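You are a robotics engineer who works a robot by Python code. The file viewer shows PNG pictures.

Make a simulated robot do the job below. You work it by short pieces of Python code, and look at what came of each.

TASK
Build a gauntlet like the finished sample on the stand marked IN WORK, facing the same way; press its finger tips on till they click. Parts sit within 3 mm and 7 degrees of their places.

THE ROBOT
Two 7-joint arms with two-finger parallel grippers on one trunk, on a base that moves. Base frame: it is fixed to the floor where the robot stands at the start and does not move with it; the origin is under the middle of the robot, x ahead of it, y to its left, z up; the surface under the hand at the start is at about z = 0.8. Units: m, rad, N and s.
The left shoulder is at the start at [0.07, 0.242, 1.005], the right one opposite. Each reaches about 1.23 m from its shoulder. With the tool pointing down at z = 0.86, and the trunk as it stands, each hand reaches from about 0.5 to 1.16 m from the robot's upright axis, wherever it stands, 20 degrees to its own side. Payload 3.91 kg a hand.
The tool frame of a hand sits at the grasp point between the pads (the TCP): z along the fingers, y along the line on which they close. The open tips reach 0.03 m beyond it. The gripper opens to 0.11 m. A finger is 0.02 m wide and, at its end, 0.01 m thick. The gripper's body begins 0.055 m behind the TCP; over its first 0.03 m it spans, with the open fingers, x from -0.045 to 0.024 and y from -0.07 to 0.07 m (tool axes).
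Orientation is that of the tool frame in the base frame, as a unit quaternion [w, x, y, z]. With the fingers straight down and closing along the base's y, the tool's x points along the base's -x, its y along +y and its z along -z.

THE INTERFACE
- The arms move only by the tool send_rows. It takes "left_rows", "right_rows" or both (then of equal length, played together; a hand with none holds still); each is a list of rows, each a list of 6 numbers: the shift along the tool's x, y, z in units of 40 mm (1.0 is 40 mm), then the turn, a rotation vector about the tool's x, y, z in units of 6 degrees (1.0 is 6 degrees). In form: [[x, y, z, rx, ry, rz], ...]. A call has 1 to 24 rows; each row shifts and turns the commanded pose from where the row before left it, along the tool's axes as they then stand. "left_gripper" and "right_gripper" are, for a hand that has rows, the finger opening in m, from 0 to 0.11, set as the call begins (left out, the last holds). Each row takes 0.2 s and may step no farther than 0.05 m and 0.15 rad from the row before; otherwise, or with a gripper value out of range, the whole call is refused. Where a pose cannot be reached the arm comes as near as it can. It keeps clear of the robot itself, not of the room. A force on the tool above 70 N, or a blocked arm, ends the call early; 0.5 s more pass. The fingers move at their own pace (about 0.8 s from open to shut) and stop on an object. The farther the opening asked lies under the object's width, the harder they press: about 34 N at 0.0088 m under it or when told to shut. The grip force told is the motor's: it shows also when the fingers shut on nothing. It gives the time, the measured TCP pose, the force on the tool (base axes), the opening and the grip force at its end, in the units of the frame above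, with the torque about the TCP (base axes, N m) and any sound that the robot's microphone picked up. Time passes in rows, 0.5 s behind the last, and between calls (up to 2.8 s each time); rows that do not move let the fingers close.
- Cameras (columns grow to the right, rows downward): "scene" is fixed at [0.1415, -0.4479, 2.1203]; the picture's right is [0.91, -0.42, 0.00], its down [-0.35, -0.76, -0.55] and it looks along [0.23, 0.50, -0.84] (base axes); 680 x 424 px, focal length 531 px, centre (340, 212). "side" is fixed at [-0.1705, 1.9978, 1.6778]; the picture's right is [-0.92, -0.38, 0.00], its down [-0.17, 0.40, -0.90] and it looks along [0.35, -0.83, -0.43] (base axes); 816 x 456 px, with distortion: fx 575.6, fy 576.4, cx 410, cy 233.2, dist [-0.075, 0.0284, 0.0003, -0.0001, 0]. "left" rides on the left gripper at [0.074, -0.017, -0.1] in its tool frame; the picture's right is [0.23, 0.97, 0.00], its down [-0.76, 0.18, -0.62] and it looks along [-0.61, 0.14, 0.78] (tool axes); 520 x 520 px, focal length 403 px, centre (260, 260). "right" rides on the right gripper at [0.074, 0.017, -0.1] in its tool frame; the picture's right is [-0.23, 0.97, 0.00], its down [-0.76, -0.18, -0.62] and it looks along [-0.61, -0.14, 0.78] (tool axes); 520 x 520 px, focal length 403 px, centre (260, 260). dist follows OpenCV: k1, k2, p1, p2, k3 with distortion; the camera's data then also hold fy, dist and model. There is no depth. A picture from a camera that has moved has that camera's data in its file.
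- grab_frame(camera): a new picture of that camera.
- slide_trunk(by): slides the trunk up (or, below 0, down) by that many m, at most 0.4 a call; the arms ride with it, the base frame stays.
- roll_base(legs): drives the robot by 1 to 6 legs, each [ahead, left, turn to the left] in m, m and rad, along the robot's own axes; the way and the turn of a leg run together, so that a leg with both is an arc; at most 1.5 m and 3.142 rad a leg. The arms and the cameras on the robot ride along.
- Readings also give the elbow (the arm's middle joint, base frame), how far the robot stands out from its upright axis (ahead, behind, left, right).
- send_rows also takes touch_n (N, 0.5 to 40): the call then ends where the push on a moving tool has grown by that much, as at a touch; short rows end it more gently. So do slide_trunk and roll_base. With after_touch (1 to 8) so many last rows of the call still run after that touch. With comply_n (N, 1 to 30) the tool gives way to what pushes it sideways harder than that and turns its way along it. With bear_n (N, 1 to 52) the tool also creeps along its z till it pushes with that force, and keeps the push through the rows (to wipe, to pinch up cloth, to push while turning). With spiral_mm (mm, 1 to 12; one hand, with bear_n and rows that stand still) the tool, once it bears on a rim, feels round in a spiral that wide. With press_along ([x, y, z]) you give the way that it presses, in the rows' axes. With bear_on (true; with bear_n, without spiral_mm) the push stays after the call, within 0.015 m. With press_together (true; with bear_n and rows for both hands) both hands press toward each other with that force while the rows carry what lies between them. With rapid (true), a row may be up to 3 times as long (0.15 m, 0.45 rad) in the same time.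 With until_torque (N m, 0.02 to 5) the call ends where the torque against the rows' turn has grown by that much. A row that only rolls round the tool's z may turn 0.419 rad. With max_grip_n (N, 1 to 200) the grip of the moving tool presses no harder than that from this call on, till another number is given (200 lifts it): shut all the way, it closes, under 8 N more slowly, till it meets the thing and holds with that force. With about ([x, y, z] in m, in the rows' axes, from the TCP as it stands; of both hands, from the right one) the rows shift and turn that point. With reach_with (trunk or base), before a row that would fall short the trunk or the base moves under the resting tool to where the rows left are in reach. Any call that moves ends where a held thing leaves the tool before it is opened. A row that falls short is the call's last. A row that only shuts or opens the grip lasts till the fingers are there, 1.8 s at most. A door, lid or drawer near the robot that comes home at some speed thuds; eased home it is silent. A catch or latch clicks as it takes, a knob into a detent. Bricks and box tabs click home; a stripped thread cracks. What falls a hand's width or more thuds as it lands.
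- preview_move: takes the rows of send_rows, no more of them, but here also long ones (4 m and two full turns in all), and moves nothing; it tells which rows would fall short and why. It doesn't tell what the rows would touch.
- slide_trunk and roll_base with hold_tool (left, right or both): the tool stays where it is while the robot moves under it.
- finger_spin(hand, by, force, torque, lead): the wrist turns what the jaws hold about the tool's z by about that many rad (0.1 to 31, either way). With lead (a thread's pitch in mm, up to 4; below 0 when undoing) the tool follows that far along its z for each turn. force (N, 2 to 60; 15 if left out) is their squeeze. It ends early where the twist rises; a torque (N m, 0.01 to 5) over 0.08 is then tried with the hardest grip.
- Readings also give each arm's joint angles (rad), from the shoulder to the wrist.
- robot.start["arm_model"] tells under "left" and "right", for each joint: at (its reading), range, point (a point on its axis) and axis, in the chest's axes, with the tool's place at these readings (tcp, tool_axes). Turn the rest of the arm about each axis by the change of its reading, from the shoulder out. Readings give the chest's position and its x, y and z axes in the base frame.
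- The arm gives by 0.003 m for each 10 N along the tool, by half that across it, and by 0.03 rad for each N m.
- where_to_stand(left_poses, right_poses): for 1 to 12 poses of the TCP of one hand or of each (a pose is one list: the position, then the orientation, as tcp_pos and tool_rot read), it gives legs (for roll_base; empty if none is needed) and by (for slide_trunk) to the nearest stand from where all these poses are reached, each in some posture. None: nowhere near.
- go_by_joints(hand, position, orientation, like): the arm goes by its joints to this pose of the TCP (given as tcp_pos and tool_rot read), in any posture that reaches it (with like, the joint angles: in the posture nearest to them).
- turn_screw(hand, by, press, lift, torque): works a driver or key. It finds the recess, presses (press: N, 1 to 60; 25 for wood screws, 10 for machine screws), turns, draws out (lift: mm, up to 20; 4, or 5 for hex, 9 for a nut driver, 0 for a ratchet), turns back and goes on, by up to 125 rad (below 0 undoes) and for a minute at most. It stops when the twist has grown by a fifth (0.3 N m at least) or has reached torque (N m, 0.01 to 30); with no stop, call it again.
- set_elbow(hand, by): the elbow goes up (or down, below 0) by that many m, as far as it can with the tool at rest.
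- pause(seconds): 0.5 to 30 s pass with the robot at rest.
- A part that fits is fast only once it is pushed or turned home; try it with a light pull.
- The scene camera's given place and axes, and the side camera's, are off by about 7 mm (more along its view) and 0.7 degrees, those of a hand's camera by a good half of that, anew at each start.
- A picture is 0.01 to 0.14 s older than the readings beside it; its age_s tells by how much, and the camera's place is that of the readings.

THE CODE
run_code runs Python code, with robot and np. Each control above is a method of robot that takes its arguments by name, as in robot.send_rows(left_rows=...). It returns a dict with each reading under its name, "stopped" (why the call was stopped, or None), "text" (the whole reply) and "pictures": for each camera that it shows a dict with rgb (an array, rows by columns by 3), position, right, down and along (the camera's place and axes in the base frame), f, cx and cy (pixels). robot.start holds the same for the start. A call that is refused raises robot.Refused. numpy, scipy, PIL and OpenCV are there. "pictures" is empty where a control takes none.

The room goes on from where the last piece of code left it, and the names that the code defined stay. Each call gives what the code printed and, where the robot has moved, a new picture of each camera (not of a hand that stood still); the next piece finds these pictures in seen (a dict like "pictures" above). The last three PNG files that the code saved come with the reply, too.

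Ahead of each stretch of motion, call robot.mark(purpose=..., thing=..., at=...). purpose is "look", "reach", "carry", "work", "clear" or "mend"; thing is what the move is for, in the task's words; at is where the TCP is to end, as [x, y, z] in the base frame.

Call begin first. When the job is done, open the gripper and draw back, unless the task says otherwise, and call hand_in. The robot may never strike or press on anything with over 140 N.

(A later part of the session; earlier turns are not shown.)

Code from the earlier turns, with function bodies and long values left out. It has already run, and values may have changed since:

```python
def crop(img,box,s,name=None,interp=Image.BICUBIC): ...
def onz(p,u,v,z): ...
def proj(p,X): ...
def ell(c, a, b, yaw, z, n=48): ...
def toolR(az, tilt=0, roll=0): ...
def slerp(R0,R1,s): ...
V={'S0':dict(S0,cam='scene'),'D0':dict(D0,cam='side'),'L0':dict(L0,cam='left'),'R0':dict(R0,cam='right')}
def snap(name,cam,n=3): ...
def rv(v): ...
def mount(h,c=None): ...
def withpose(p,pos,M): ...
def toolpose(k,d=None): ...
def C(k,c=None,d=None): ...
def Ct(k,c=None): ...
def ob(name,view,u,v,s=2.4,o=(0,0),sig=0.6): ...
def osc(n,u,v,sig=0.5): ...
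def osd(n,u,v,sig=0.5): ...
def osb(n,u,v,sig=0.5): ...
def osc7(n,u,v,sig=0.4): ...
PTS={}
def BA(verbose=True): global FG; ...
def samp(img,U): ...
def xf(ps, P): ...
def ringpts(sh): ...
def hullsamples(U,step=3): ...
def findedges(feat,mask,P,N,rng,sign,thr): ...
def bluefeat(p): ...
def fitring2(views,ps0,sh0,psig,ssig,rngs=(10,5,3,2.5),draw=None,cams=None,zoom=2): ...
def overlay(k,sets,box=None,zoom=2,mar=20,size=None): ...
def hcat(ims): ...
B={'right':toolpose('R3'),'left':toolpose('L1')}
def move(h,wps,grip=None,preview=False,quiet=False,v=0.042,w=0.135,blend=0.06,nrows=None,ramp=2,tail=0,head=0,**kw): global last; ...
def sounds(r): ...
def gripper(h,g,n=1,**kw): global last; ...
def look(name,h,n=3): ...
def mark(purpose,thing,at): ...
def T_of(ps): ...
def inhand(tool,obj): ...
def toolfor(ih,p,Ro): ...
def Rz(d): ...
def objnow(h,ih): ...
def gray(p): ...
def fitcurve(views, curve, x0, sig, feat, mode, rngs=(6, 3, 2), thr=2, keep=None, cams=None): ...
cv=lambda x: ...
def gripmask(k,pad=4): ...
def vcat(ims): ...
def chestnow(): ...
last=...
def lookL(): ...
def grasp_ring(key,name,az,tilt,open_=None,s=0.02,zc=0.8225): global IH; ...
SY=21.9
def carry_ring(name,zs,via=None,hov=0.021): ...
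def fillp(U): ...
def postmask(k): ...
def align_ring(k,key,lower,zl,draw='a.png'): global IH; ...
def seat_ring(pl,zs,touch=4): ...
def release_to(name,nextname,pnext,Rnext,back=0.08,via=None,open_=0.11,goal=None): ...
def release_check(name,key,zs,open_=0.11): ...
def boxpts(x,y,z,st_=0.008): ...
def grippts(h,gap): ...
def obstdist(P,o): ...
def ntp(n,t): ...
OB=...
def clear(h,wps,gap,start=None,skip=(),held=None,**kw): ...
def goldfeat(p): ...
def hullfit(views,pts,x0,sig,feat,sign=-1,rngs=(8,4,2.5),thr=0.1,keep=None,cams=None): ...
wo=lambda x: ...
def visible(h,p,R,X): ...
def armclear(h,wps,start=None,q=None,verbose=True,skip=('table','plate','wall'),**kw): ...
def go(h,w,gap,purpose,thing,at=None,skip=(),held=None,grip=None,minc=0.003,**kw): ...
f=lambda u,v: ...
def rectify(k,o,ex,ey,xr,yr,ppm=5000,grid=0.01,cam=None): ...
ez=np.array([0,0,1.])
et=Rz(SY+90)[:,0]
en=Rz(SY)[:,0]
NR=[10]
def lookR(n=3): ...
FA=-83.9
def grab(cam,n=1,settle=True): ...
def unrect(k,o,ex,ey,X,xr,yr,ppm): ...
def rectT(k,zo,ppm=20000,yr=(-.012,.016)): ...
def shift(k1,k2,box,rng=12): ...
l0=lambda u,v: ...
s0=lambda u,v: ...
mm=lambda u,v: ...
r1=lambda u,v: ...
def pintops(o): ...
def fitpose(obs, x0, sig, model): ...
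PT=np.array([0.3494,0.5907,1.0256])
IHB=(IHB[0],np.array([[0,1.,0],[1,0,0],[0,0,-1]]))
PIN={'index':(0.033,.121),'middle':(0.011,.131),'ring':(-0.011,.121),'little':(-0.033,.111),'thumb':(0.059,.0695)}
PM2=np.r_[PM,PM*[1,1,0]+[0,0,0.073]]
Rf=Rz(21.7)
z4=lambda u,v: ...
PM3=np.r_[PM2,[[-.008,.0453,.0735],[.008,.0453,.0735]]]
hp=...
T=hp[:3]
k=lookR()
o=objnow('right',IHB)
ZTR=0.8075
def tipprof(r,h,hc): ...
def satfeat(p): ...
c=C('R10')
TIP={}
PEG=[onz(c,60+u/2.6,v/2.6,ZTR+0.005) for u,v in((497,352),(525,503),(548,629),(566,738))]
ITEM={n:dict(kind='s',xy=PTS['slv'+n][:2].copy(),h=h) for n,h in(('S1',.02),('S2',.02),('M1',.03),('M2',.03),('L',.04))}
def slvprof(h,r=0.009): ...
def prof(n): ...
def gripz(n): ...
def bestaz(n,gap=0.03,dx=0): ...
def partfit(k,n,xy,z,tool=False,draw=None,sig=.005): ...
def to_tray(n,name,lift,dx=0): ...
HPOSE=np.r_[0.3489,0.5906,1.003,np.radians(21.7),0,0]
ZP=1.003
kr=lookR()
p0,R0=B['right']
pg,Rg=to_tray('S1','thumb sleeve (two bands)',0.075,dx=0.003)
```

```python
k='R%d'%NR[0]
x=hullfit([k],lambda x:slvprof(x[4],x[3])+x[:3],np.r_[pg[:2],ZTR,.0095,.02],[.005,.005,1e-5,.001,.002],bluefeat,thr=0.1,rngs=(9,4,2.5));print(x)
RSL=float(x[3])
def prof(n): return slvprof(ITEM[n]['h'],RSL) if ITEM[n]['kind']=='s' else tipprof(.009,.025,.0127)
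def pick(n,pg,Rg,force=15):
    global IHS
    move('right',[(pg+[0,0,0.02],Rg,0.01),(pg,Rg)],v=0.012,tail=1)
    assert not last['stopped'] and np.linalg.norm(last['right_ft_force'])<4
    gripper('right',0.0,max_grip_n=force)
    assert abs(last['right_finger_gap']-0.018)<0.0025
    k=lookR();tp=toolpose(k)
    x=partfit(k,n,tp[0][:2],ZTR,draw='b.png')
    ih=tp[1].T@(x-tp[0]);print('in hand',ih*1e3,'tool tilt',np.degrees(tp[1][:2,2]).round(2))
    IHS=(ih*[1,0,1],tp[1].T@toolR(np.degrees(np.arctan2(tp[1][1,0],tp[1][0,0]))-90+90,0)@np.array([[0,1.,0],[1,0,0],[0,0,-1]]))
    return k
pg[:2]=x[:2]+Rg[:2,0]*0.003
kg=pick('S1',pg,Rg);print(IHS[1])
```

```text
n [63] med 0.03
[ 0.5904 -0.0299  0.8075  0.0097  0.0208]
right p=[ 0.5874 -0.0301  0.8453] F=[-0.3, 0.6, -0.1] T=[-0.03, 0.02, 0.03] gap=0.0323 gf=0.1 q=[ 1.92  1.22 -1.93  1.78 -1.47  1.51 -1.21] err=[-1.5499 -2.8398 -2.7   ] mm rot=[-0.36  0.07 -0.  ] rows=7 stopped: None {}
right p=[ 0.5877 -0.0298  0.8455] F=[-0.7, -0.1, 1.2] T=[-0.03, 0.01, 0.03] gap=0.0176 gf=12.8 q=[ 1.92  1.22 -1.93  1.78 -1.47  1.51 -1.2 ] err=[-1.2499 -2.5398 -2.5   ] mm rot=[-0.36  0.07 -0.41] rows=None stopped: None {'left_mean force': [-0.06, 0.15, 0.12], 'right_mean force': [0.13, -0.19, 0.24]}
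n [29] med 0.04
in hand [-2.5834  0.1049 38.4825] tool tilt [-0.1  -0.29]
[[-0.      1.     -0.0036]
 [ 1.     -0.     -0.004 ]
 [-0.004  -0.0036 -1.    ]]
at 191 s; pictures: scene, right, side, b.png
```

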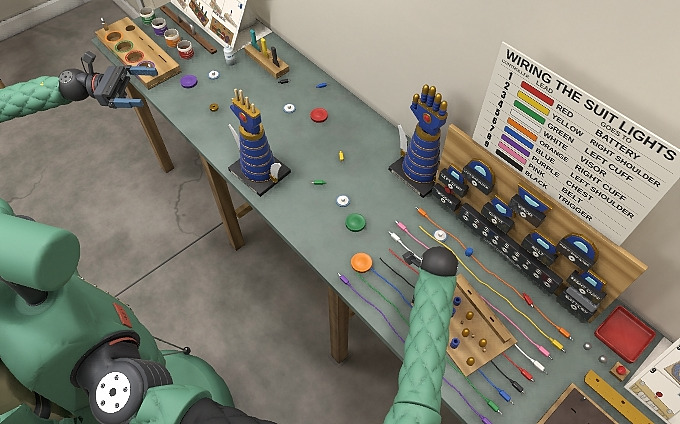

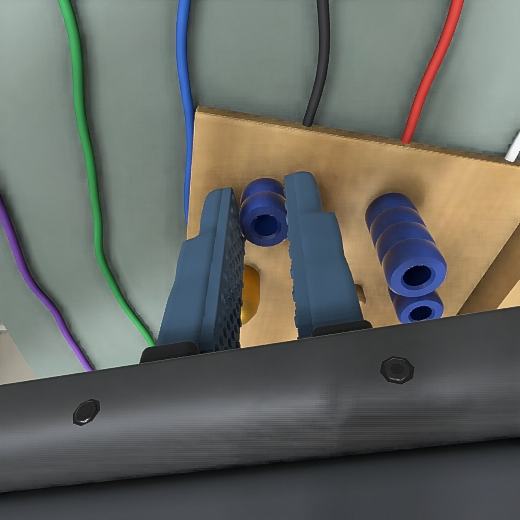

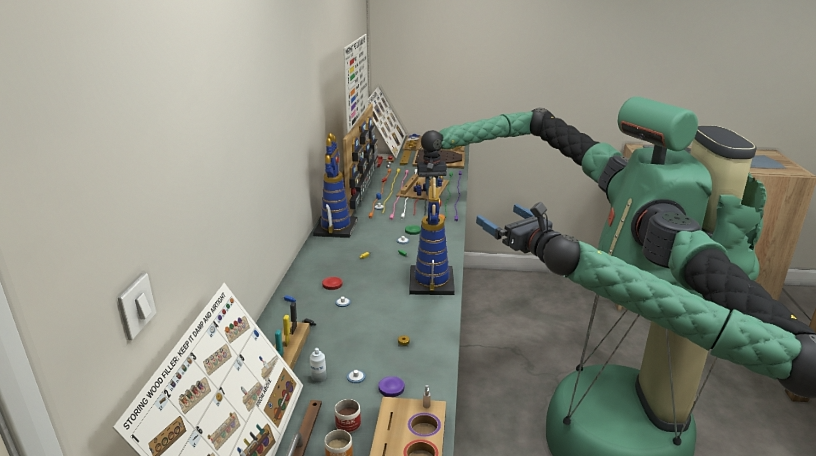

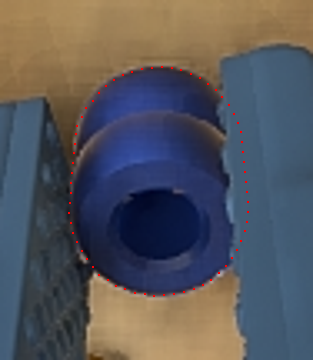

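```python
Rf=Rz(21.7);en=Rf[:,0];et=Rf[:,1]
PTOP={n:HPOSE[:3]+et*t+[0,0,z] for n,(t,z) in PIN.items()}
def CM(k):
    return withpose(V[k],*(lambda c:(c['position'],np.c_[c['right'],c['down'],c['along']]))(C('M')))
NM=[10]
def hoverview(n,f,name='a.png'):
    k=lookR();NM[0]+=1;km='M%d'%NM[0];snap(km,'left',4);o=objnow('right',IHS);P=PTOP[f]
    print('part-pin by readings (n,t,z)',((o[0]-P)@Rf*1e3).round(1),'in-hand shift',shift(kg,k,(248,205,280,245),6))
    cM=CM(km);dv=np.r_[(P-cM['position'])[:2],0];dv/=np.linalg.norm(dv);lv=np.cross(dv,ez);print('lv',(lv@Rf).round(3))
    a=rectify(km,P,lv,ez,(-.016,.016),(-.018,.022),14000,0.004,cam=cM)
    # right camera, on the upright plane through the held part's axis, across the row
    b=rectify(k,o[0],en,ez,(-.016,.016),(-.055,.01),9000,0.004)
    U=proj(C(k),np.array([o[0]*[1,1,0]+[0,0,P[2]-d] for d in np.arange(0,0.061,0.005)]))
    c_=overlay(k,[U],box=np.array([205,70,315,260]),zoom=3)
    hcat([a,b,c_]).save(name);return k,km,o
def to_pin(n,f,name,zseat):
    P=PTOP[f];o=objnow('right',IHS);OB.pop('i'+n,None);hp_=prof(n)@IHS[1].T+IHS[0]
    zc=max(1.165,P[2]+0.03)
    far=P-et*0.13;far[2]=zc
    w=[(*toolfor(IHS,o[0]+[0,0,0.06],o[1]),0.03),(*toolfor(IHS,far,Rf),0.1),(*toolfor(IHS,[P[0],P[1],zc],Rf),0.015),toolfor(IHS,P+[0,0,0.018],Rf)]
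    go('right',w,0.018,'carry',name,at=toolfor(IHS,[P[0],P[1],zseat],Rf)[0],held=hp_,skip=('table',),v=0.042)
    move('right',[toolfor(IHS,P+[0,0,0.004],Rf)],v=0.004,ramp=0,tail=1)
    return hoverview(n,f)
k,km,o=to_pin('S1','thumb','thumb sleeve (two bands)',1.0425)
```

```text
clearance: [(('held', 'hand'), 10, 0.99), (('held', 'pins'), 12, 0.94), (('finger', 'iL'), 14, 0.0), (('finger', 'pins'), 15, 0.95), (('finger', 'hand'), 18, 0.99), (('held', 'thumb'), 18, 0.99)]
arm: [(('fore', 'pins'), 134, 0.97), (('fore', 'iL'), 156, 0.0), (('fore', 'iA'), 168, 0.0)] joint margin (np.float64(0.32), 6, 0.33) err 0.0 q [ 2.15  0.07 -1.76  1.35 -0.98  1.58 -0.37] elbow [0.3  0.15 1.3 ]
right p=[0.3236 0.6477 1.1304] F=[0.0, -0.5, -0.2] T=[0.0, 0.0, 0.02] gap=0.0176 gf=13.2 q=[ 2.13  0.1  -1.69  1.4  -1.02  1.61 -0.34] err=[-2.6211 -0.304   1.4273] mm rot=[0.31 0.12 0.47] rows=24 stopped: None {}
right p=[0.3243 0.6472 1.1167] F=[0.1, 0.5, -0.6] T=[-0.03, 0.0, -0.02] gap=0.0176 gf=12.9 q=[ 2.12  0.1  -1.7   1.41 -1.03  1.59 -0.33] err=[-1.9211 -0.804   1.7273] mm rot=[0.15 0.09 0.47] rows=5 stopped: None {}
part-pin by readings (n,t,z) [-2.  -0.4  5.9] in-hand shift (array([0.28, 0.16]), 0.831)
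lv [-0.793 -0.61   0.   ]
at 198 s; pictures: scene, right, side, a.png
```

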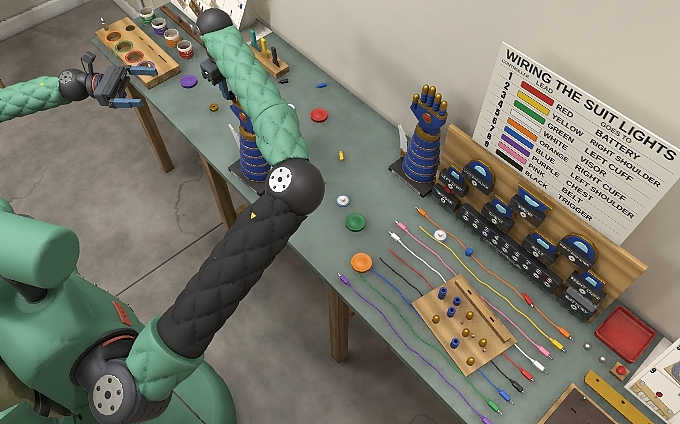

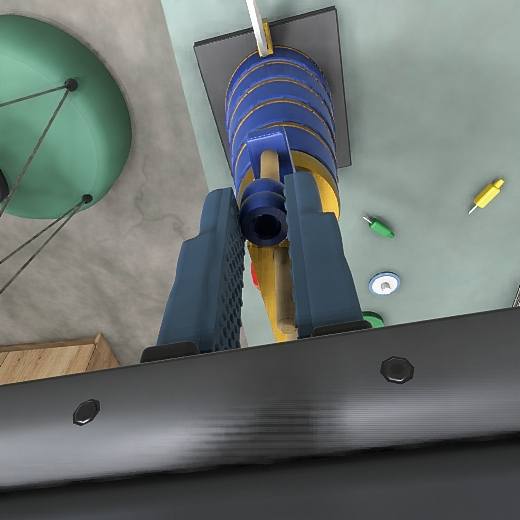

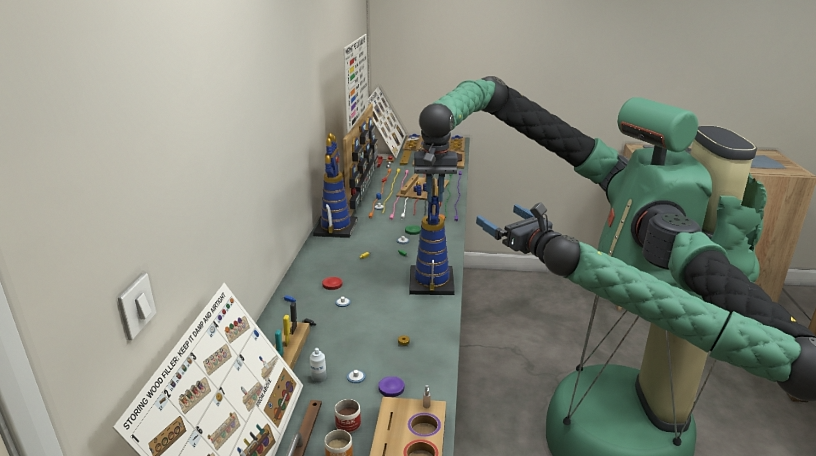

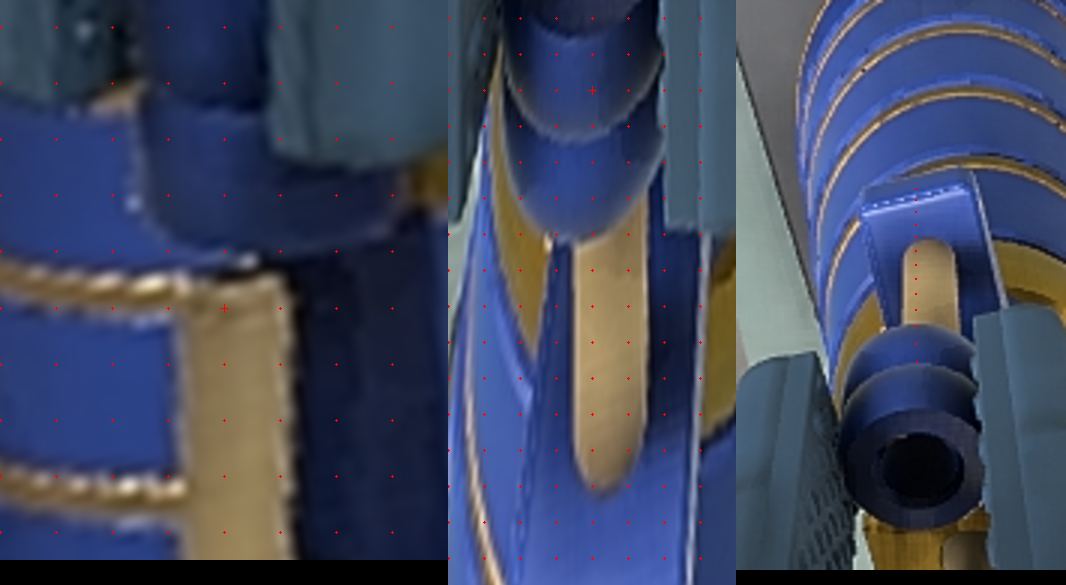

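```python
def insert(dn,dt,zseat,name,touch=3,over=0.003,purpose='work',lift=0.0):
    o=objnow('right',IHS);T=o[0]+en*dn*1e-3+et*dt*1e-3
    mark(purpose,name,toolfor(IHS,[T[0],T[1],zseat],Rf)[0])
    move('right',[(*toolfor(IHS,T+[0,0,lift],Rf),0.0001),(*toolfor(IHS,T-[0,0,0.003],Rf),0.0001),toolfor(IHS,[T[0],T[1],zseat-over],Rf)],v=0.004,touch_n=touch)
    k=lookR();o=objnow('right',IHS);print('above seat (mm)',round((o[0][2]-zseat)*1e3,1),'in-hand shift',shift(kg,k,(248,205,280,245),8));return o[0][2]-zseat
dz=insert(2.0,1.5,1.0425,'thumb sleeve (two bands)')
snap('Mx','left',3);crop(V['Mx'],(180,80,260,180),5,'a.png')
```

```text
right p=[0.3255 0.6499 1.0836] F=[-0.5, 0.7, 1.2] T=[0.01, 0.01, 0.01] gap=0.0176 gf=13.3 q=[ 2.09  0.11 -1.72  1.44 -1.05  1.55 -0.31] err=[-0.2708  0.8718  5.6273] mm rot=[ 0.15  0.09 -0.1 ] rows=13 stopped: stopped in row 13 (right hand): the force on the tool changed by as much as was asked; the commanded pose now lies on the row's line, as far along as the tool got {'stopped in row 13 (right hand)': "the force on the tool changed by as much as was asked; the commanded pose now lies on the row's line, as far along as the tool got"}
above seat (mm) 2.2 in-hand shift (array([-2.73, -2.04]), 0.533)
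at 201 s; pictures: scene, right, side, a.png
```

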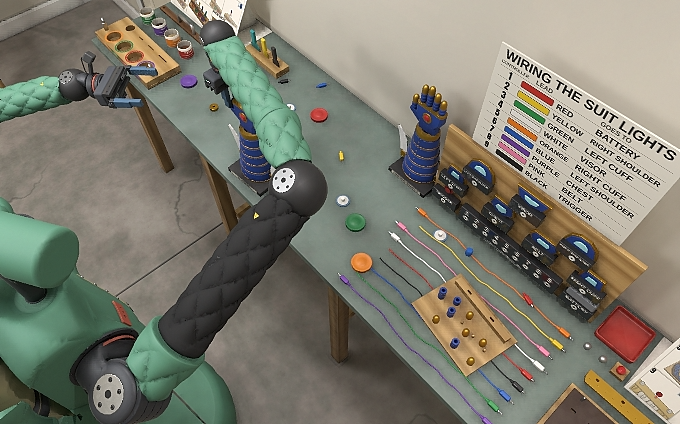

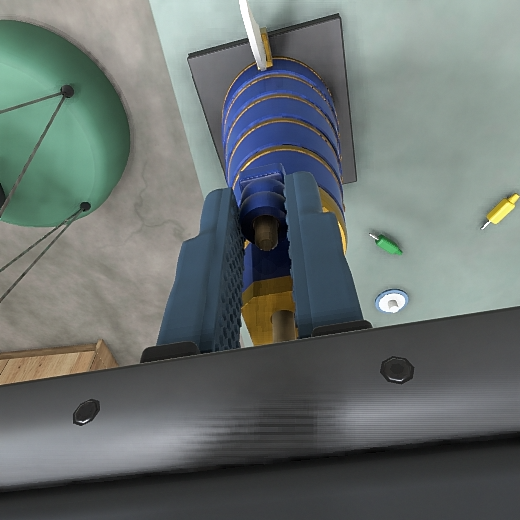

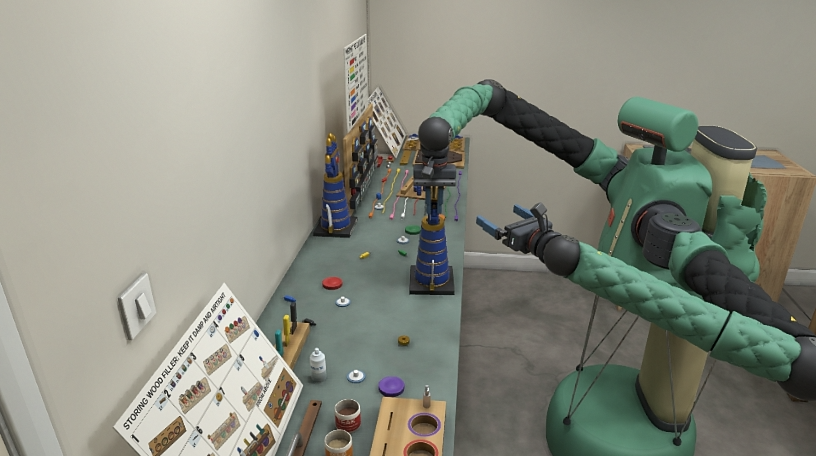

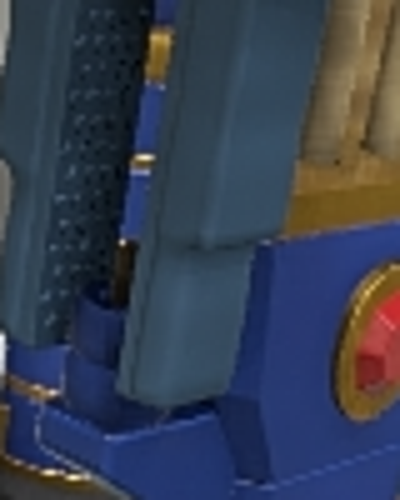

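```python
def cycle(prev,n,f,name,zseat,ztop=1.18,force=15,dx=0,opened=False):
    global kg
    if not opened:
        mark('clear',prev,np.r_[B['right'][0][:2],ztop]);gripper('right',0.032)
    pg,Rg=to_tray(n,name,max(0.03,ztop-B['right'][0][2]),dx=dx)
    kg=pick(n,pg,Rg,force)
    return to_pin(n,f,name,zseat)
OB['thumbS']=('cyl',*PTOP['thumb'][:2],.0097,1.0625)
ZB=ZP+0.0735+0.006
k,km,o=cycle('thumb sleeve (two bands)','L','middle','middle finger sleeve (four bands)',ZB)
```

```text
right p=[0.3261 0.6493 1.0835] F=[-0.5, 0.2, -0.1] T=[-0.01, -0.01, -0.04] gap=0.0314 gf=0.0 q=[ 2.09  0.1  -1.73  1.44 -1.05  1.55 -0.31] err=[-0.5032 -0.2998  0.3487] mm rot=[-0.13 -0.02 -0.07] rows=None stopped: None {'left_mean force': [0.04, 0.32, -0.2], 'right_mean force': [0.12, 0.26, 0.73]}
az 100 clearance 18.8
clearance: [(('finger', 'thumbS'), 6, 0.0), (('finger', 'hand'), 8, 0.0), (('body', 'pins'), 8, 0.0), (('finger', 'thumb'), 12, 0.0), (('finger', 'pins'), 14, 0.21), (('finger', 'iL'), 29, 0.99)]
arm: [(('fore', 'pins'), 99, 0.0), (('fore', 'board'), 145, 0.94), (('fore', 'hand'), 149, 0.0)] joint margin (np.float64(0.33), 6, 0.76) err 0.0 q [ 1.85  1.13 -1.78  1.61 -1.45  1.61 -0.93] elbow [ 0.27 -0.36  1.07]
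right p=[ 0.6354 -0.0281  0.9088] F=[0.7, -0.3, -0.2] T=[0.02, -0.02, -0.03] gap=0.0314 gf=0.1 q=[ 1.98  1.14 -1.94  1.64 -1.41  1.56 -0.92] err=[-4.7405 -4.1814  3.3   ] mm rot=[-0.13 -0.34 -0.18] rows=24 stopped: None {}
n [76] med 0.29
seen at [ 0.6399 -0.0243  0.8075] [-0.2643 -0.3669]
right p=[ 0.6396 -0.0227  0.8607] F=[-0.2, 1.1, -1.1] T=[0.0, 0.03, 0.01] gap=0.0314 gf=0.1 q=[ 1.94  1.13 -1.96  1.64 -1.42  1.5  -0.92] err=[-0.2763  1.5854 -2.8   ] mm rot=[-0.09  0.07 -0.02] rows=7 stopped: None {}
right p=[ 0.6398 -0.0229  0.8624] F=[-0.1, -0.8, 0.8] T=[-0.01, -0.01, 0.0] gap=0.0189 gf=12.6 q=[ 1.94  1.13 -1.96  1.64 -1.42  1.5  -0.93] err=[-0.0763  1.3854 -1.1   ] mm rot=[-0.2   0.47 -0.18] rows=None stopped: None {'left_mean force': [-0.03, 0.08, 0.07], 'right_mean force': [-0.2, -0.03, 0.14]}
n [45] med 0.25
in hand [-0.3297 -0.2507 54.654 ] tool tilt [-0.43 -0.16]
clearance: [(('held', 'pins'), 18, 0.99), (('finger', 'iS2'), 20, 0.0), (('held', 'iS2'), 24, 0.0), (('held', 'peg0'), 31, 0.0), (('finger', 'iM1'), 34, 0.0), (('held', 'iM1'), 35, 0.0)]
arm: [(('fore', 'board'), 144, 0.0), (('fore', 'iM1'), 179, 0.0), (('fore', 'iA'), 182, 0.0)] joint margin (np.float64(0.3), 6, 0.3) err 0.0 q [ 2.22  0.13 -1.74  1.33 -0.92  1.67 -0.43] elbow [0.29 0.11 1.33]
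right p=[0.3447 0.6045 1.2087] F=[0.6, 0.5, -0.7] T=[-0.01, -0.01, -0.02] gap=0.0189 gf=13.0 q=[ 2.2   0.16 -1.68  1.36 -0.96  1.7  -0.39] err=[-0.3835  3.135   2.0483] mm rot=[ 0.15 -0.33 -0.1 ] rows=22 stopped: None {}
right p=[0.3455 0.6022 1.1932] F=[0.4, 0.3, -0.2] T=[-0.01, 0.03, -0.02] gap=0.0189 gf=12.5 q=[ 2.19  0.17 -1.68  1.38 -0.98  1.68 -0.38] err=[0.4165 0.835  0.5483] mm rot=[ 0.06 -0.26 -0.1 ] rows=5 stopped: None {}
part-pin by readings (n,t,z) [0.7 0.1 4. ] in-hand shift (array([0.3 , 0.05]), 0.873)
lv [-0.836 -0.548  0.   ]
at 217 s; pictures: scene, right, side, b.png, a.png
```

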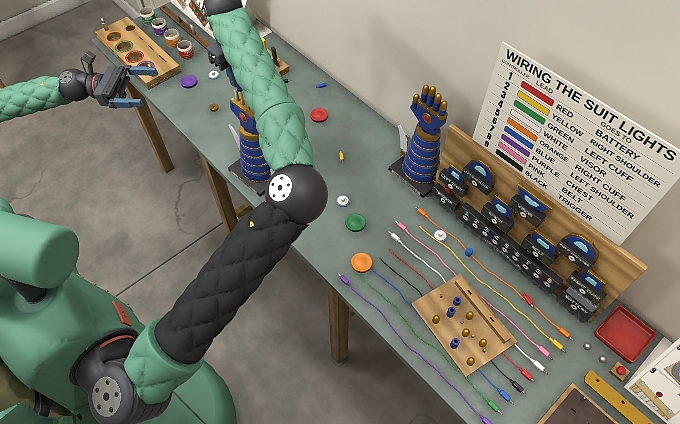

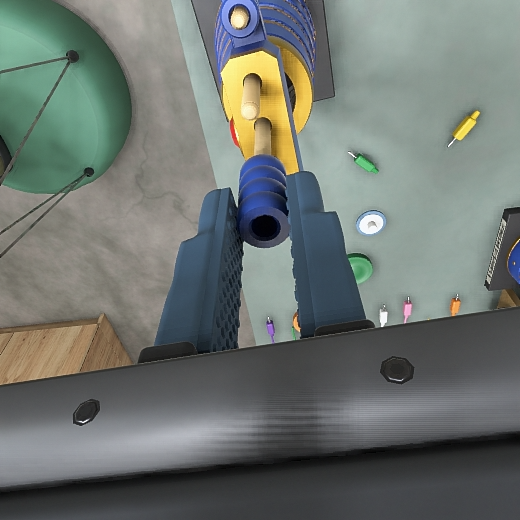

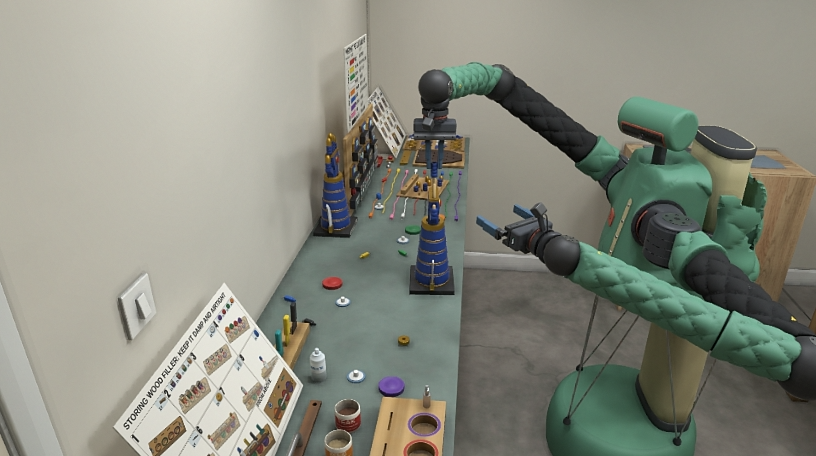

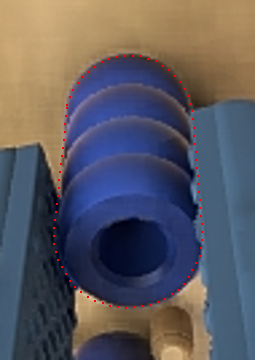

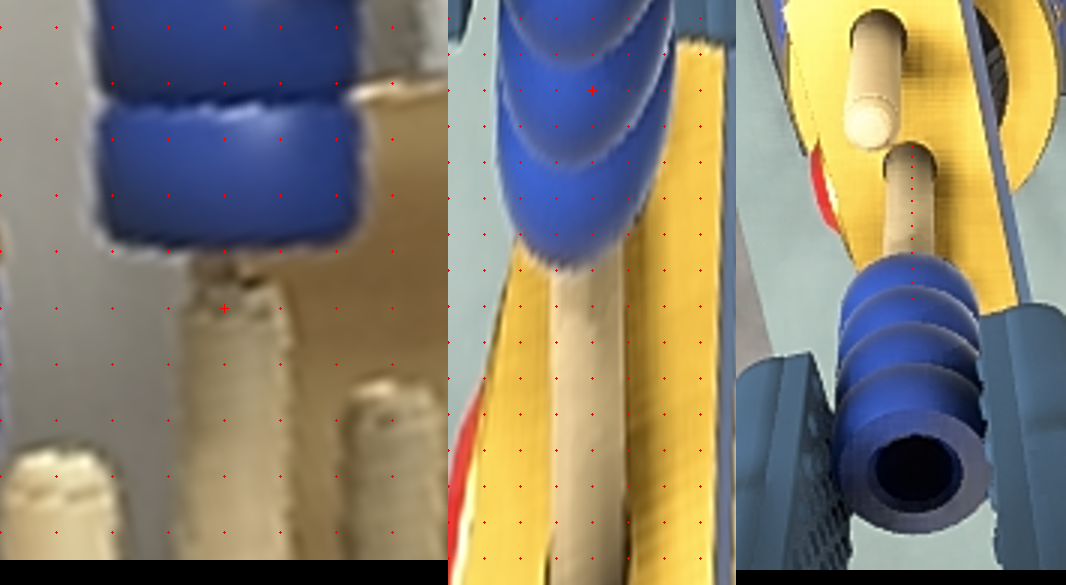

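```python
dz=insert(-0.15,-0.45,ZB,'middle finger sleeve (four bands)')
assert abs(dz)<0.0035
OB['slvMid']=('cyl',*PTOP['middle'][:2],.0097,ZB+.04)
k,km,o=cycle('middle finger sleeve (four bands)','M1','ring','ring finger sleeve (three bands)',ZB)
```

```text
right p=[0.3445 0.6005 1.14  ] F=[0.5, 0.6, 1.3] T=[0.01, -0.01, 0.0] gap=0.0189 gf=12.1 q=[ 2.14  0.18 -1.7   1.46 -1.02  1.62 -0.35] err=[-1.2573 -0.7083  5.8483] mm rot=[ 0.15 -0.33 -0.1 ] rows=17 stopped: stopped in row 17 (right hand): the force on the tool changed by as much as was asked; the commanded pose now lies on the row's line, as far along as the tool got {'stopped in row 17 (right hand)': "the force on the tool changed by as much as was asked; the commanded pose now lies on the row's line, as far along as the tool got"}
above seat (mm) 3.2 in-hand shift (array([-7.34, -5.6 ]), 0.371)
right p=[0.3449 0.6008 1.1398] F=[-0.5, -0.5, -0.6] T=[0.0, 0.01, -0.01] gap=0.0317 gf=0.0 q=[ 2.14  0.18 -1.7   1.46 -1.02  1.62 -0.35] err=[ 0.0243 -0.1258 -0.549 ] mm rot=[-0.11  0.07 -0.  ] rows=None stopped: None {'left_mean force': [-0.08, -0.18, 0.08], 'right_mean force': [-0.13, 0.0, 0.42]}
az 50 clearance 8.4
clearance: [(('finger', 'slvMid'), 7, 0.0), (('finger', 'pins'), 12, 0.0), (('finger', 'iM1'), 30, 0.99), (('finger', 'hand'), 32, 0.0), (('finger', 'iA'), 35, 0.99), (('finger', 'iB'), 36, 0.99)]
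arm: [(('fore', 'pins'), 153, 0.0), (('fore', 'board'), 167, 0.97), (('fore', 'slvMid'), 168, 0.0)] joint margin (np.float64(0.32), 6, 0.84) err 0.0 q [ 1.84  1.21 -1.77  1.62 -1.47  1.62 -0.12] elbow [ 0.24 -0.39  1.06]
right p=[ 0.6335 -0.0778  0.8958] F=[0.7, 0.5, 0.4] T=[0.01, 0.03, -0.03] gap=0.0317 gf=0.1 q=[ 2.09  1.19 -2.08  1.63 -1.39  1.53 -0.13] err=[-1.4295  0.2554 -0.7   ] mm rot=[0.06 0.41 0.16] rows=23 stopped: None {}
n [64] med 0.23
seen at [ 0.6337 -0.0779  0.8075] [-1.2671  0.1441]
right p=[ 0.6355 -0.0762  0.8533] F=[0.0, -0.5, 0.2] T=[-0.02, -0.02, -0.05] gap=0.0317 gf=0.0 q=[ 2.03  1.19 -2.09  1.64 -1.42  1.47 -0.12] err=[ 1.8375  1.7113 -1.2   ] mm rot=[-0.1  -0.05 -0.31] rows=7 stopped: None {}
right p=[ 0.6357 -0.0764  0.8536] F=[0.5, 0.1, 1.5] T=[-0.01, 0.01, 0.02] gap=0.0183 gf=13.3 q=[ 2.03  1.19 -2.08  1.64 -1.42  1.48 -0.12] err=[ 2.0375  1.5113 -0.9   ] mm rot=[-0.2   0.16 -0.31] rows=None stopped: None {'left_mean force': [-0.06, -0.06, 0.16], 'right_mean force': [0.0, -0.14, 0.5]}
n [28] med 0.25
in hand [-1.0586  0.0148 46.0858] tool tilt [-0.13 -0.25]
clearance: [(('held', 'peg0'), 2, 0.0), (('held', 'pins'), 8, 0.99), (('finger', 'peg0'), 10, 0.0), (('finger', 'iA'), 14, 0.0), (('finger', 'peg1'), 15, 0.0), (('finger', 'iS2'), 17, 0.0)]
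arm: [(('fore', 'board'), 164, 0.0), (('fore', 'iM2'), 172, 0.0), (('fore', 'iA'), 175, 0.0)] joint margin (np.float64(0.28), 6, 0.32) err 0.0 q [ 2.21  0.17 -1.75  1.39 -0.95  1.65 -0.42] elbow [0.3  0.09 1.32]
right p=[0.3495 0.5796 1.1874] F=[0.2, -0.6, 0.1] T=[0.0, -0.04, 0.0] gap=0.0183 gf=12.5 q=[ 2.19  0.21 -1.69  1.43 -0.98  1.67 -0.38] err=[-2.947  -1.9545 -0.6801] mm rot=[-0.18 -0.25 -0.1 ] rows=23 stopped: None {}
right p=[0.3501 0.5812 1.1735] F=[0.6, 0.2, -0.6] T=[-0.01, 0.0, 0.0] gap=0.0183 gf=13.1 q=[ 2.18  0.21 -1.7   1.45 -1.    1.66 -0.37] err=[-2.347  -0.3545 -0.5801] mm rot=[-0.18 -0.25 -0.1 ] rows=5 stopped: None {}
part-pin by readings (n,t,z) [-2.6 -0.1  3.9] in-hand shift (array([0.04, 0.21]), 0.878)
lv [-0.852 -0.523  0.   ]
at 239 s; pictures: scene, right, side, b.png, a.png
```

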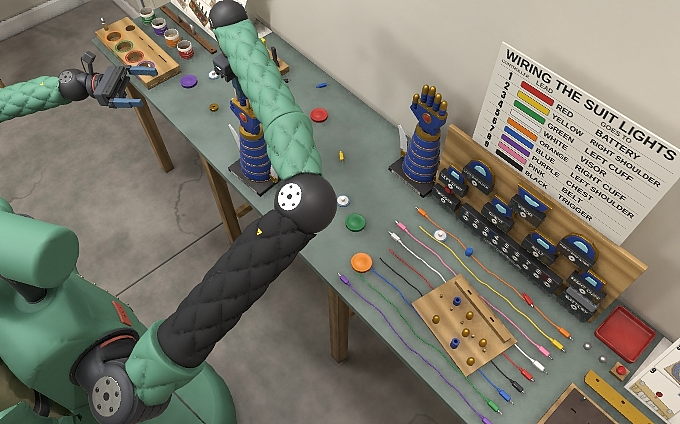

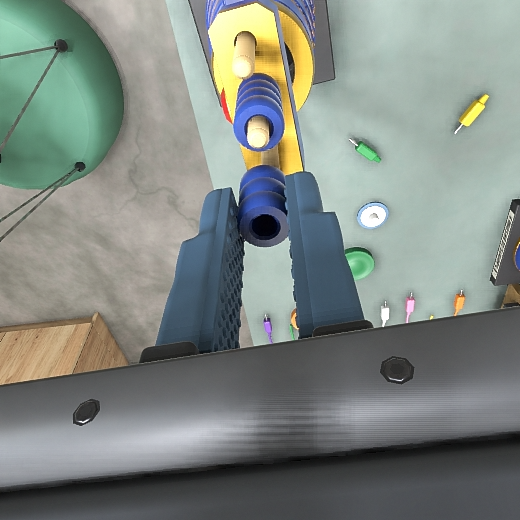

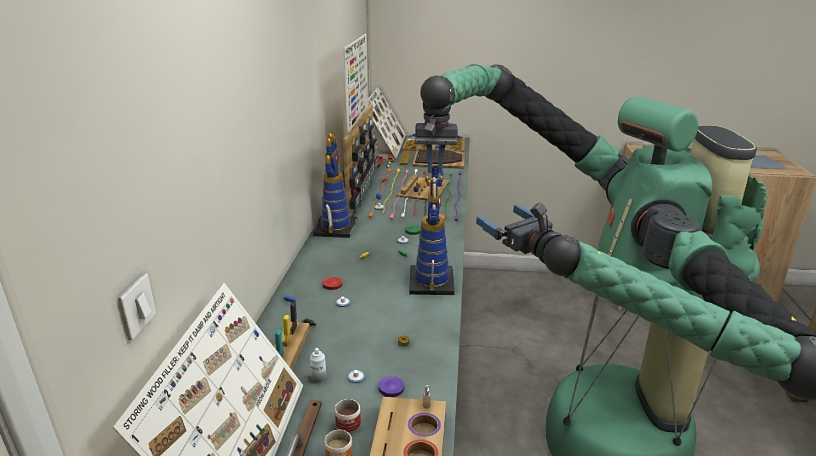

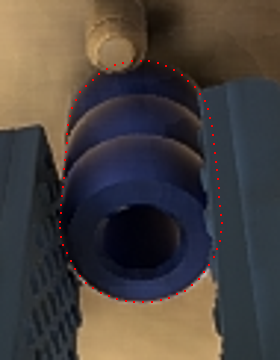

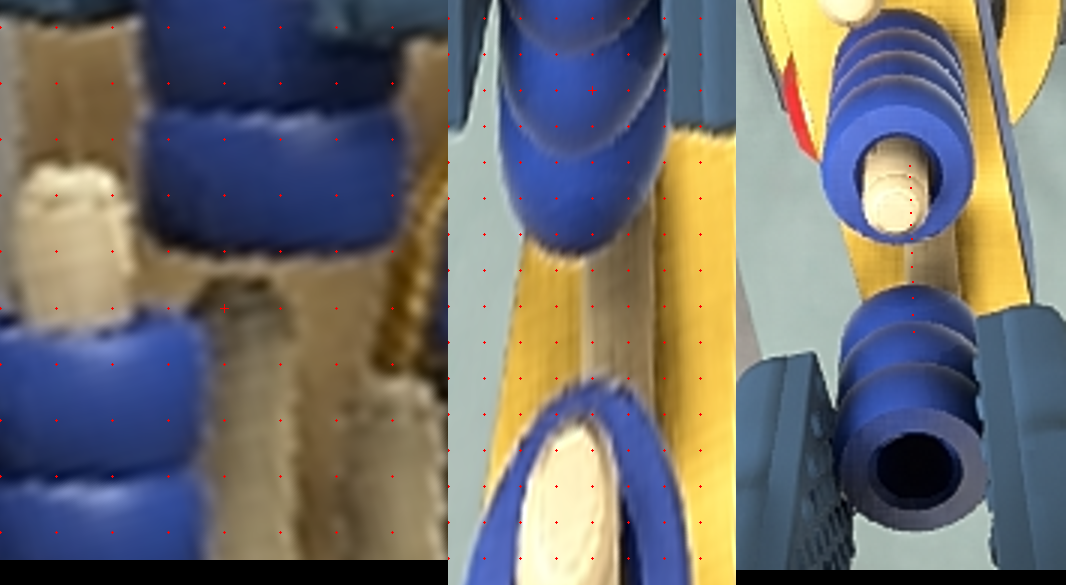

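```python
dz=insert(3.1,-0.3,ZB,'ring finger sleeve (three bands)')
print(ITEM);print(OB.keys())
```

```text
right p=[0.3536 0.5793 1.1305] F=[-0.6, 1.8, -0.4] T=[0.07, 0.01, 0.01] gap=0.0183 gf=13.0 q=[ 2.15  0.23 -1.72  1.5  -1.02  1.6  -0.36] err=[ 0.5185 -2.096   4.9199] mm rot=[ 0.33  0.1  -0.1 ] rows=15 stopped: stopped in row 14 (right hand): the force on the tool changed by as much as was asked; the commanded pose now lies on the row's line, as far along as the tool got {'stopped in row 14 (right hand)': "the force on the tool changed by as much as was asked; the commanded pose now lies on the row's line, as far along as the tool got"}
above seat (mm) 1.9 in-hand shift (array([5.85, 2.69]), 0.407)
{'S1': {'kind': 's', 'xy': array([ 0.5914, -0.0307]), 'h': 0.02}, 'S2': {'kind': 's', 'xy': array([ 0.6672, -0.0565]), 'h': 0.02}, 'M1': {'kind': 's', 'xy': array([ 0.6349, -0.0781]), 'h': 0.03}, 'M2': {'kind': 's', 'xy': array([ 0.5989, -0.1535]), 'h': 0.03}, 'L': {'kind': 's', 'xy': array([ 0.6401, -0.0239]), 'h': 0.04}, 'A': {'kind': 't', 'xy': array([ 0.5919, -0.0765]), 'h': 0.025}, 'B': {'kind': 't', 'xy': array([ 0.6763, -0.1059]), 'h': 0.025}, 'C': {'kind': 't', 'xy': array([ 0.6416, -0.1413]), 'h': 0.025}, 'D': {'kind': 't', 'xy': array([ 0.6665, -0.1823]), 'h': 0.025}, 'E': {'kind': 't', 'xy': array([ 0.6121, -0.2093]), 'h': 0.025}}
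dict_keys(['table', 'plate', 'stack', 'sock', 'sample', 'sfin', 'board', 'wall', 'bottle', 'rack', 'stack1', 'stack2', 'finR', 'lefthand', 'finL', 'hand', 'pins', 'thumb', 'iS2', 'iM2', 'iA', 'iB', 'iC', 'iD', 'iE', 'peg0', 'peg1', 'peg2', 'peg3', 'rackT', 'thumbS', 'slvMid'])
at 242 s; pictures: scene, right, side
```

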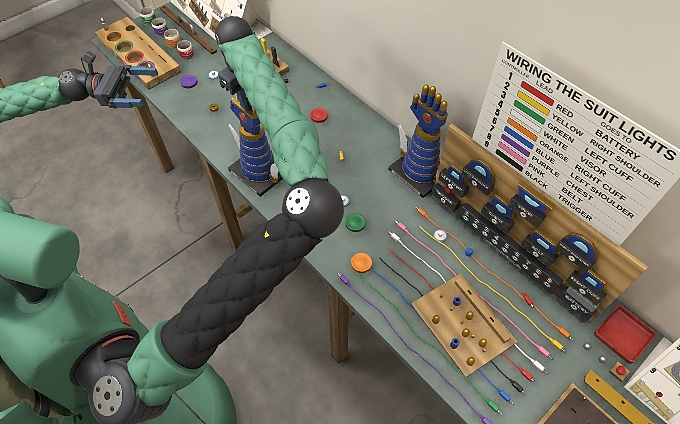

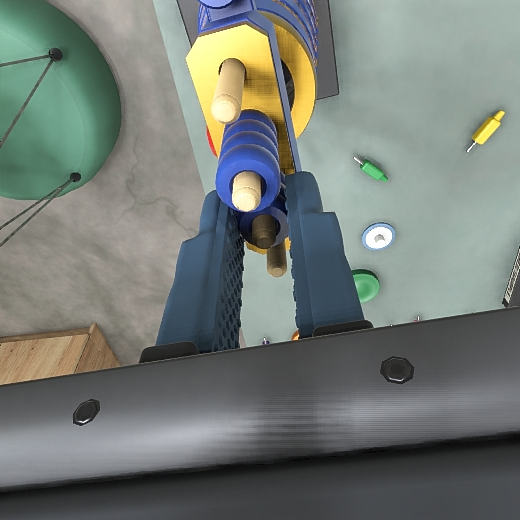

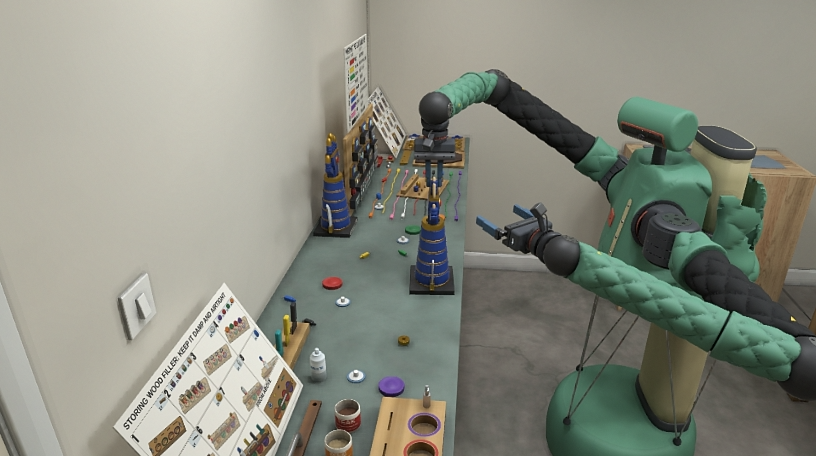

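```python
OB['slvRing']=('cyl',*PTOP['ring'][:2],.0097,ZB+.03)
print(OB['slvMid'],OB['thumbS'],OB['pins'])
k,km,o=cycle('ring finger sleeve (three bands)','M2','index','index finger sleeve (three bands)',ZB)
```

```text
('cyl', np.float64(0.3448327856699879), np.float64(0.6008204582868746), 0.0097, 1.1224999999999998) ('cyl', np.float64(0.32708494132084404), np.float64(0.6454188217205094), 0.0097, 1.0625) ('box', np.float64(0.3494), np.float64(0.5907), 21.9, 0.004, 0.037, 1.1335000000000002)
right p=[0.3538 0.5797 1.1301] F=[0.5, -0.4, 0.2] T=[0.01, -0.03, 0.0] gap=0.0319 gf=0.1 q=[ 2.15  0.23 -1.72  1.5  -1.02  1.6  -0.36] err=[ 0.1226  0.189  -0.3797] mm rot=[-0.01 -0.01 -0.08] rows=None stopped: None {'left_mean force': [-0.4, -0.19, -0.11], 'right_mean force': [-0.1, 0.72, -0.14]}
az 100 clearance 9.2
clearance: [(('finger', 'slvRing'), 7, 0.0), (('finger', 'slvMid'), 11, 0.0), (('finger', 'pins'), 13, 0.0), (('finger', 'hand'), 22, 0.0), (('finger', 'iM2'), 30, 0.99), (('finger', 'iC'), 35, 0.99)]
arm: [(('fore', 'pins'), 146, 0.0), (('fore', 'slvMid'), 161, 0.0), (('fore', 'slvRing'), 168, 0.0)] joint margin (np.float64(0.27), 6, 0.85) err 0.0 q [ 1.83  1.35 -1.73  1.68 -1.5   1.66 -1.06] elbow [ 0.19 -0.44  1.04]
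right p=[ 0.5987 -0.152   0.8992] F=[-0.1, -0.4, 0.0] T=[-0.04, -0.01, 0.04] gap=0.0319 gf=0.1 q=[ 2.06  1.35 -1.99  1.7  -1.46  1.61 -1.06] err=[-0.2013  1.4795  2.7   ] mm rot=[ 0.26 -0.22  0.23] rows=24 stopped: None {}
n [68] med 0.28
seen at [ 0.598  -0.1532  0.8075] [-0.9313  0.2694]
right p=[ 0.5972 -0.1514  0.8536] F=[0.0, 1.1, 0.2] T=[0.0, -0.01, -0.03] gap=0.0319 gf=0.0 q=[ 2.    1.35 -2.    1.71 -1.48  1.56 -1.05] err=[-0.77    1.8101 -0.9   ] mm rot=[-0.16 -0.01 -0.34] rows=7 stopped: None {}
right p=[ 0.5969 -0.1514  0.8537] F=[0.0, -1.0, -0.4] T=[0.0, 0.01, 0.02] gap=0.0186 gf=12.6 q=[ 2.    1.35 -2.    1.71 -1.48  1.56 -1.05] err=[-1.07    1.8101 -0.8   ] mm rot=[-0.19  0.31 -0.34] rows=None stopped: None {'left_mean force': [0.01, -0.12, 0.03], 'right_mean force': [-0.27, 0.09, -0.08]}
n [36] med 0.23
in hand [-0.6607  0.0121 46.7644] tool tilt [-0.28 -0.17]
clearance: [(('held', 'pins'), 8, 0.99), (('finger', 'iC'), 16, 0.0), (('held', 'slvMid'), 20, 0.99), (('finger', 'pins'), 26, 0.99), (('held', 'iC'), 27, 0.0), (('finger', 'peg2'), 34, 0.0)]
arm: [(('fore', 'iC'), 177, 0.0), (('fore', 'iE'), 178, 0.0), (('fore', 'iD'), 184, 0.0)] joint margin (np.float64(0.25), 6, 0.26) err 0.0 q [ 2.21  0.09 -1.74  1.31 -0.93  1.65 -0.42] elbow [0.29 0.13 1.32]
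right p=[0.3358 0.6191 1.1874] F=[-0.7, -0.2, -0.4] T=[0.01, 0.03, 0.04] gap=0.0186 gf=13.3 q=[ 2.19  0.13 -1.69  1.37 -0.97  1.66 -0.38] err=[-0.8459 -2.9589 -1.3622] mm rot=[-0.19 -0.23  0.16] rows=25 stopped: None {}
right p=[0.335  0.621  1.1732] F=[0.4, -0.2, -0.1] T=[-0.02, 0.0, 0.01] gap=0.0186 gf=13.2 q=[ 2.18  0.14 -1.7   1.39 -0.98  1.65 -0.37] err=[-1.6459 -1.0589 -1.5622] mm rot=[-0.19 -0.23  0.16] rows=5 stopped: None {}
part-pin by readings (n,t,z) [-1.3 -1.3  2.2] in-hand shift (array([ 0.2 , -0.06]), 0.808)
lv [-0.818 -0.575  0.   ]
at 261 s; pictures: scene, right, side, b.png, a.png
```

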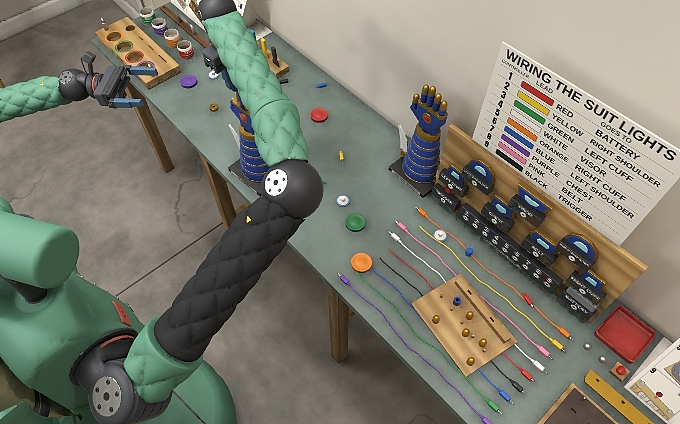

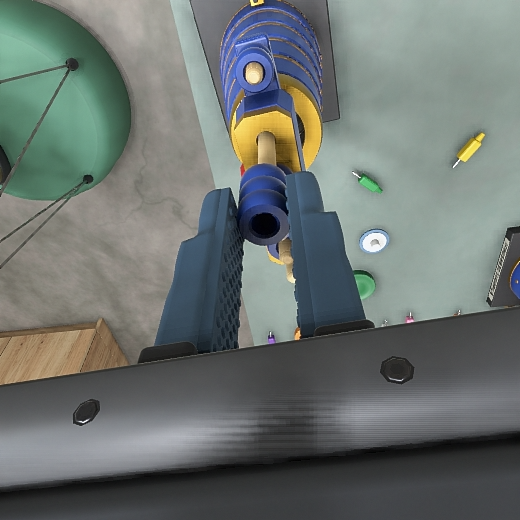

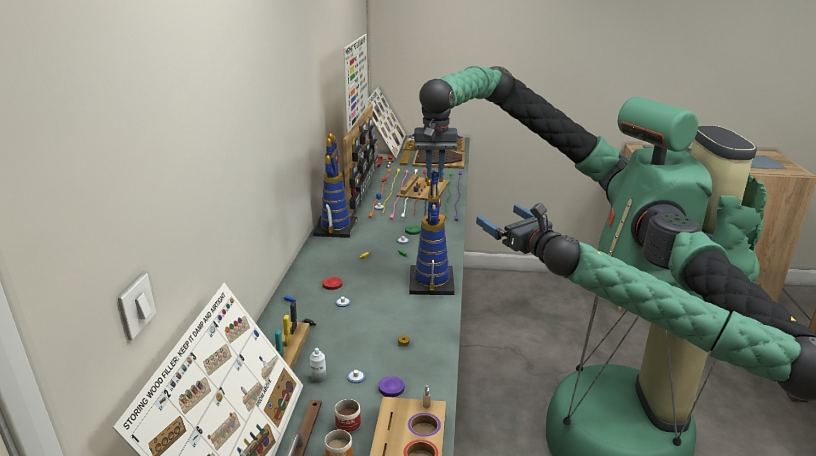

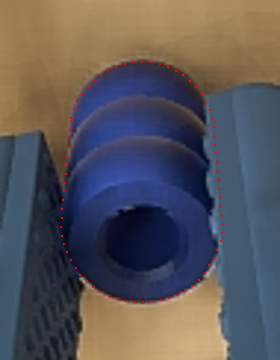

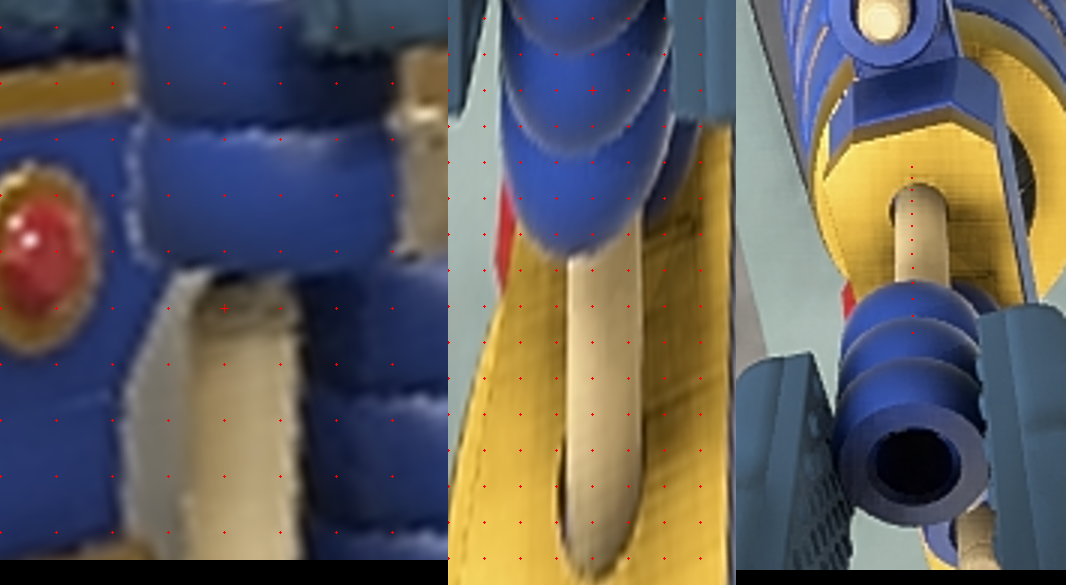

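```python
dz=insert(1.6,0.7,ZB,'index finger sleeve (three bands)')
```

```text
right p=[0.3364 0.6209 1.1309] F=[-0.5, 0.6, -0.1] T=[0.03, -0.01, -0.01] gap=0.0186 gf=13.0 q=[ 2.14  0.15 -1.71  1.44 -1.    1.6  -0.34] err=[-0.7106 -0.7377  4.6378] mm rot=[-0.03  0.21 -0.26] rows=15 stopped: stopped in row 15 (right hand): the force on the tool changed by as much as was asked; the commanded pose now lies on the row's line, as far along as the tool got {'stopped in row 15 (right hand)': "the force on the tool changed by as much as was asked; the commanded pose now lies on the row's line, as far along as the tool got"}
Traceback (most recent call last):
  File "code106", line 1, in <module>
    dz=insert(1.6,0.7,ZB,'index finger sleeve (three bands)')
  File "code100", line 6, in insert
    k=lookR();o=objnow('right',IHS);print('above seat (mm)',round((o[0][2]-zseat)*1e3,1),'in-hand shift',shift(kg,k,(248,205,280,245),8));return o[0][2]-zseat
                                                                                                         ~~~~~^^^^^^^^^^^^^^^^^^^^^^^^^^
  File "code63", line 6, in shift
    return np.array([i+sub(*m[j,i-1:i+2])+max(x0-rng,0)-x0,j+sub(*m[j-1:j+2,i])+max(y0-rng,0)-y0]).round(2),round(float(m.max()),3)
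                       ~~~^^^^^^^^^^^^^^^
TypeError: shift.<locals>.sub() missing 3 required positional arguments: 'a', 'b', and 'c'
at 264 s; pictures: scene, right, side
```

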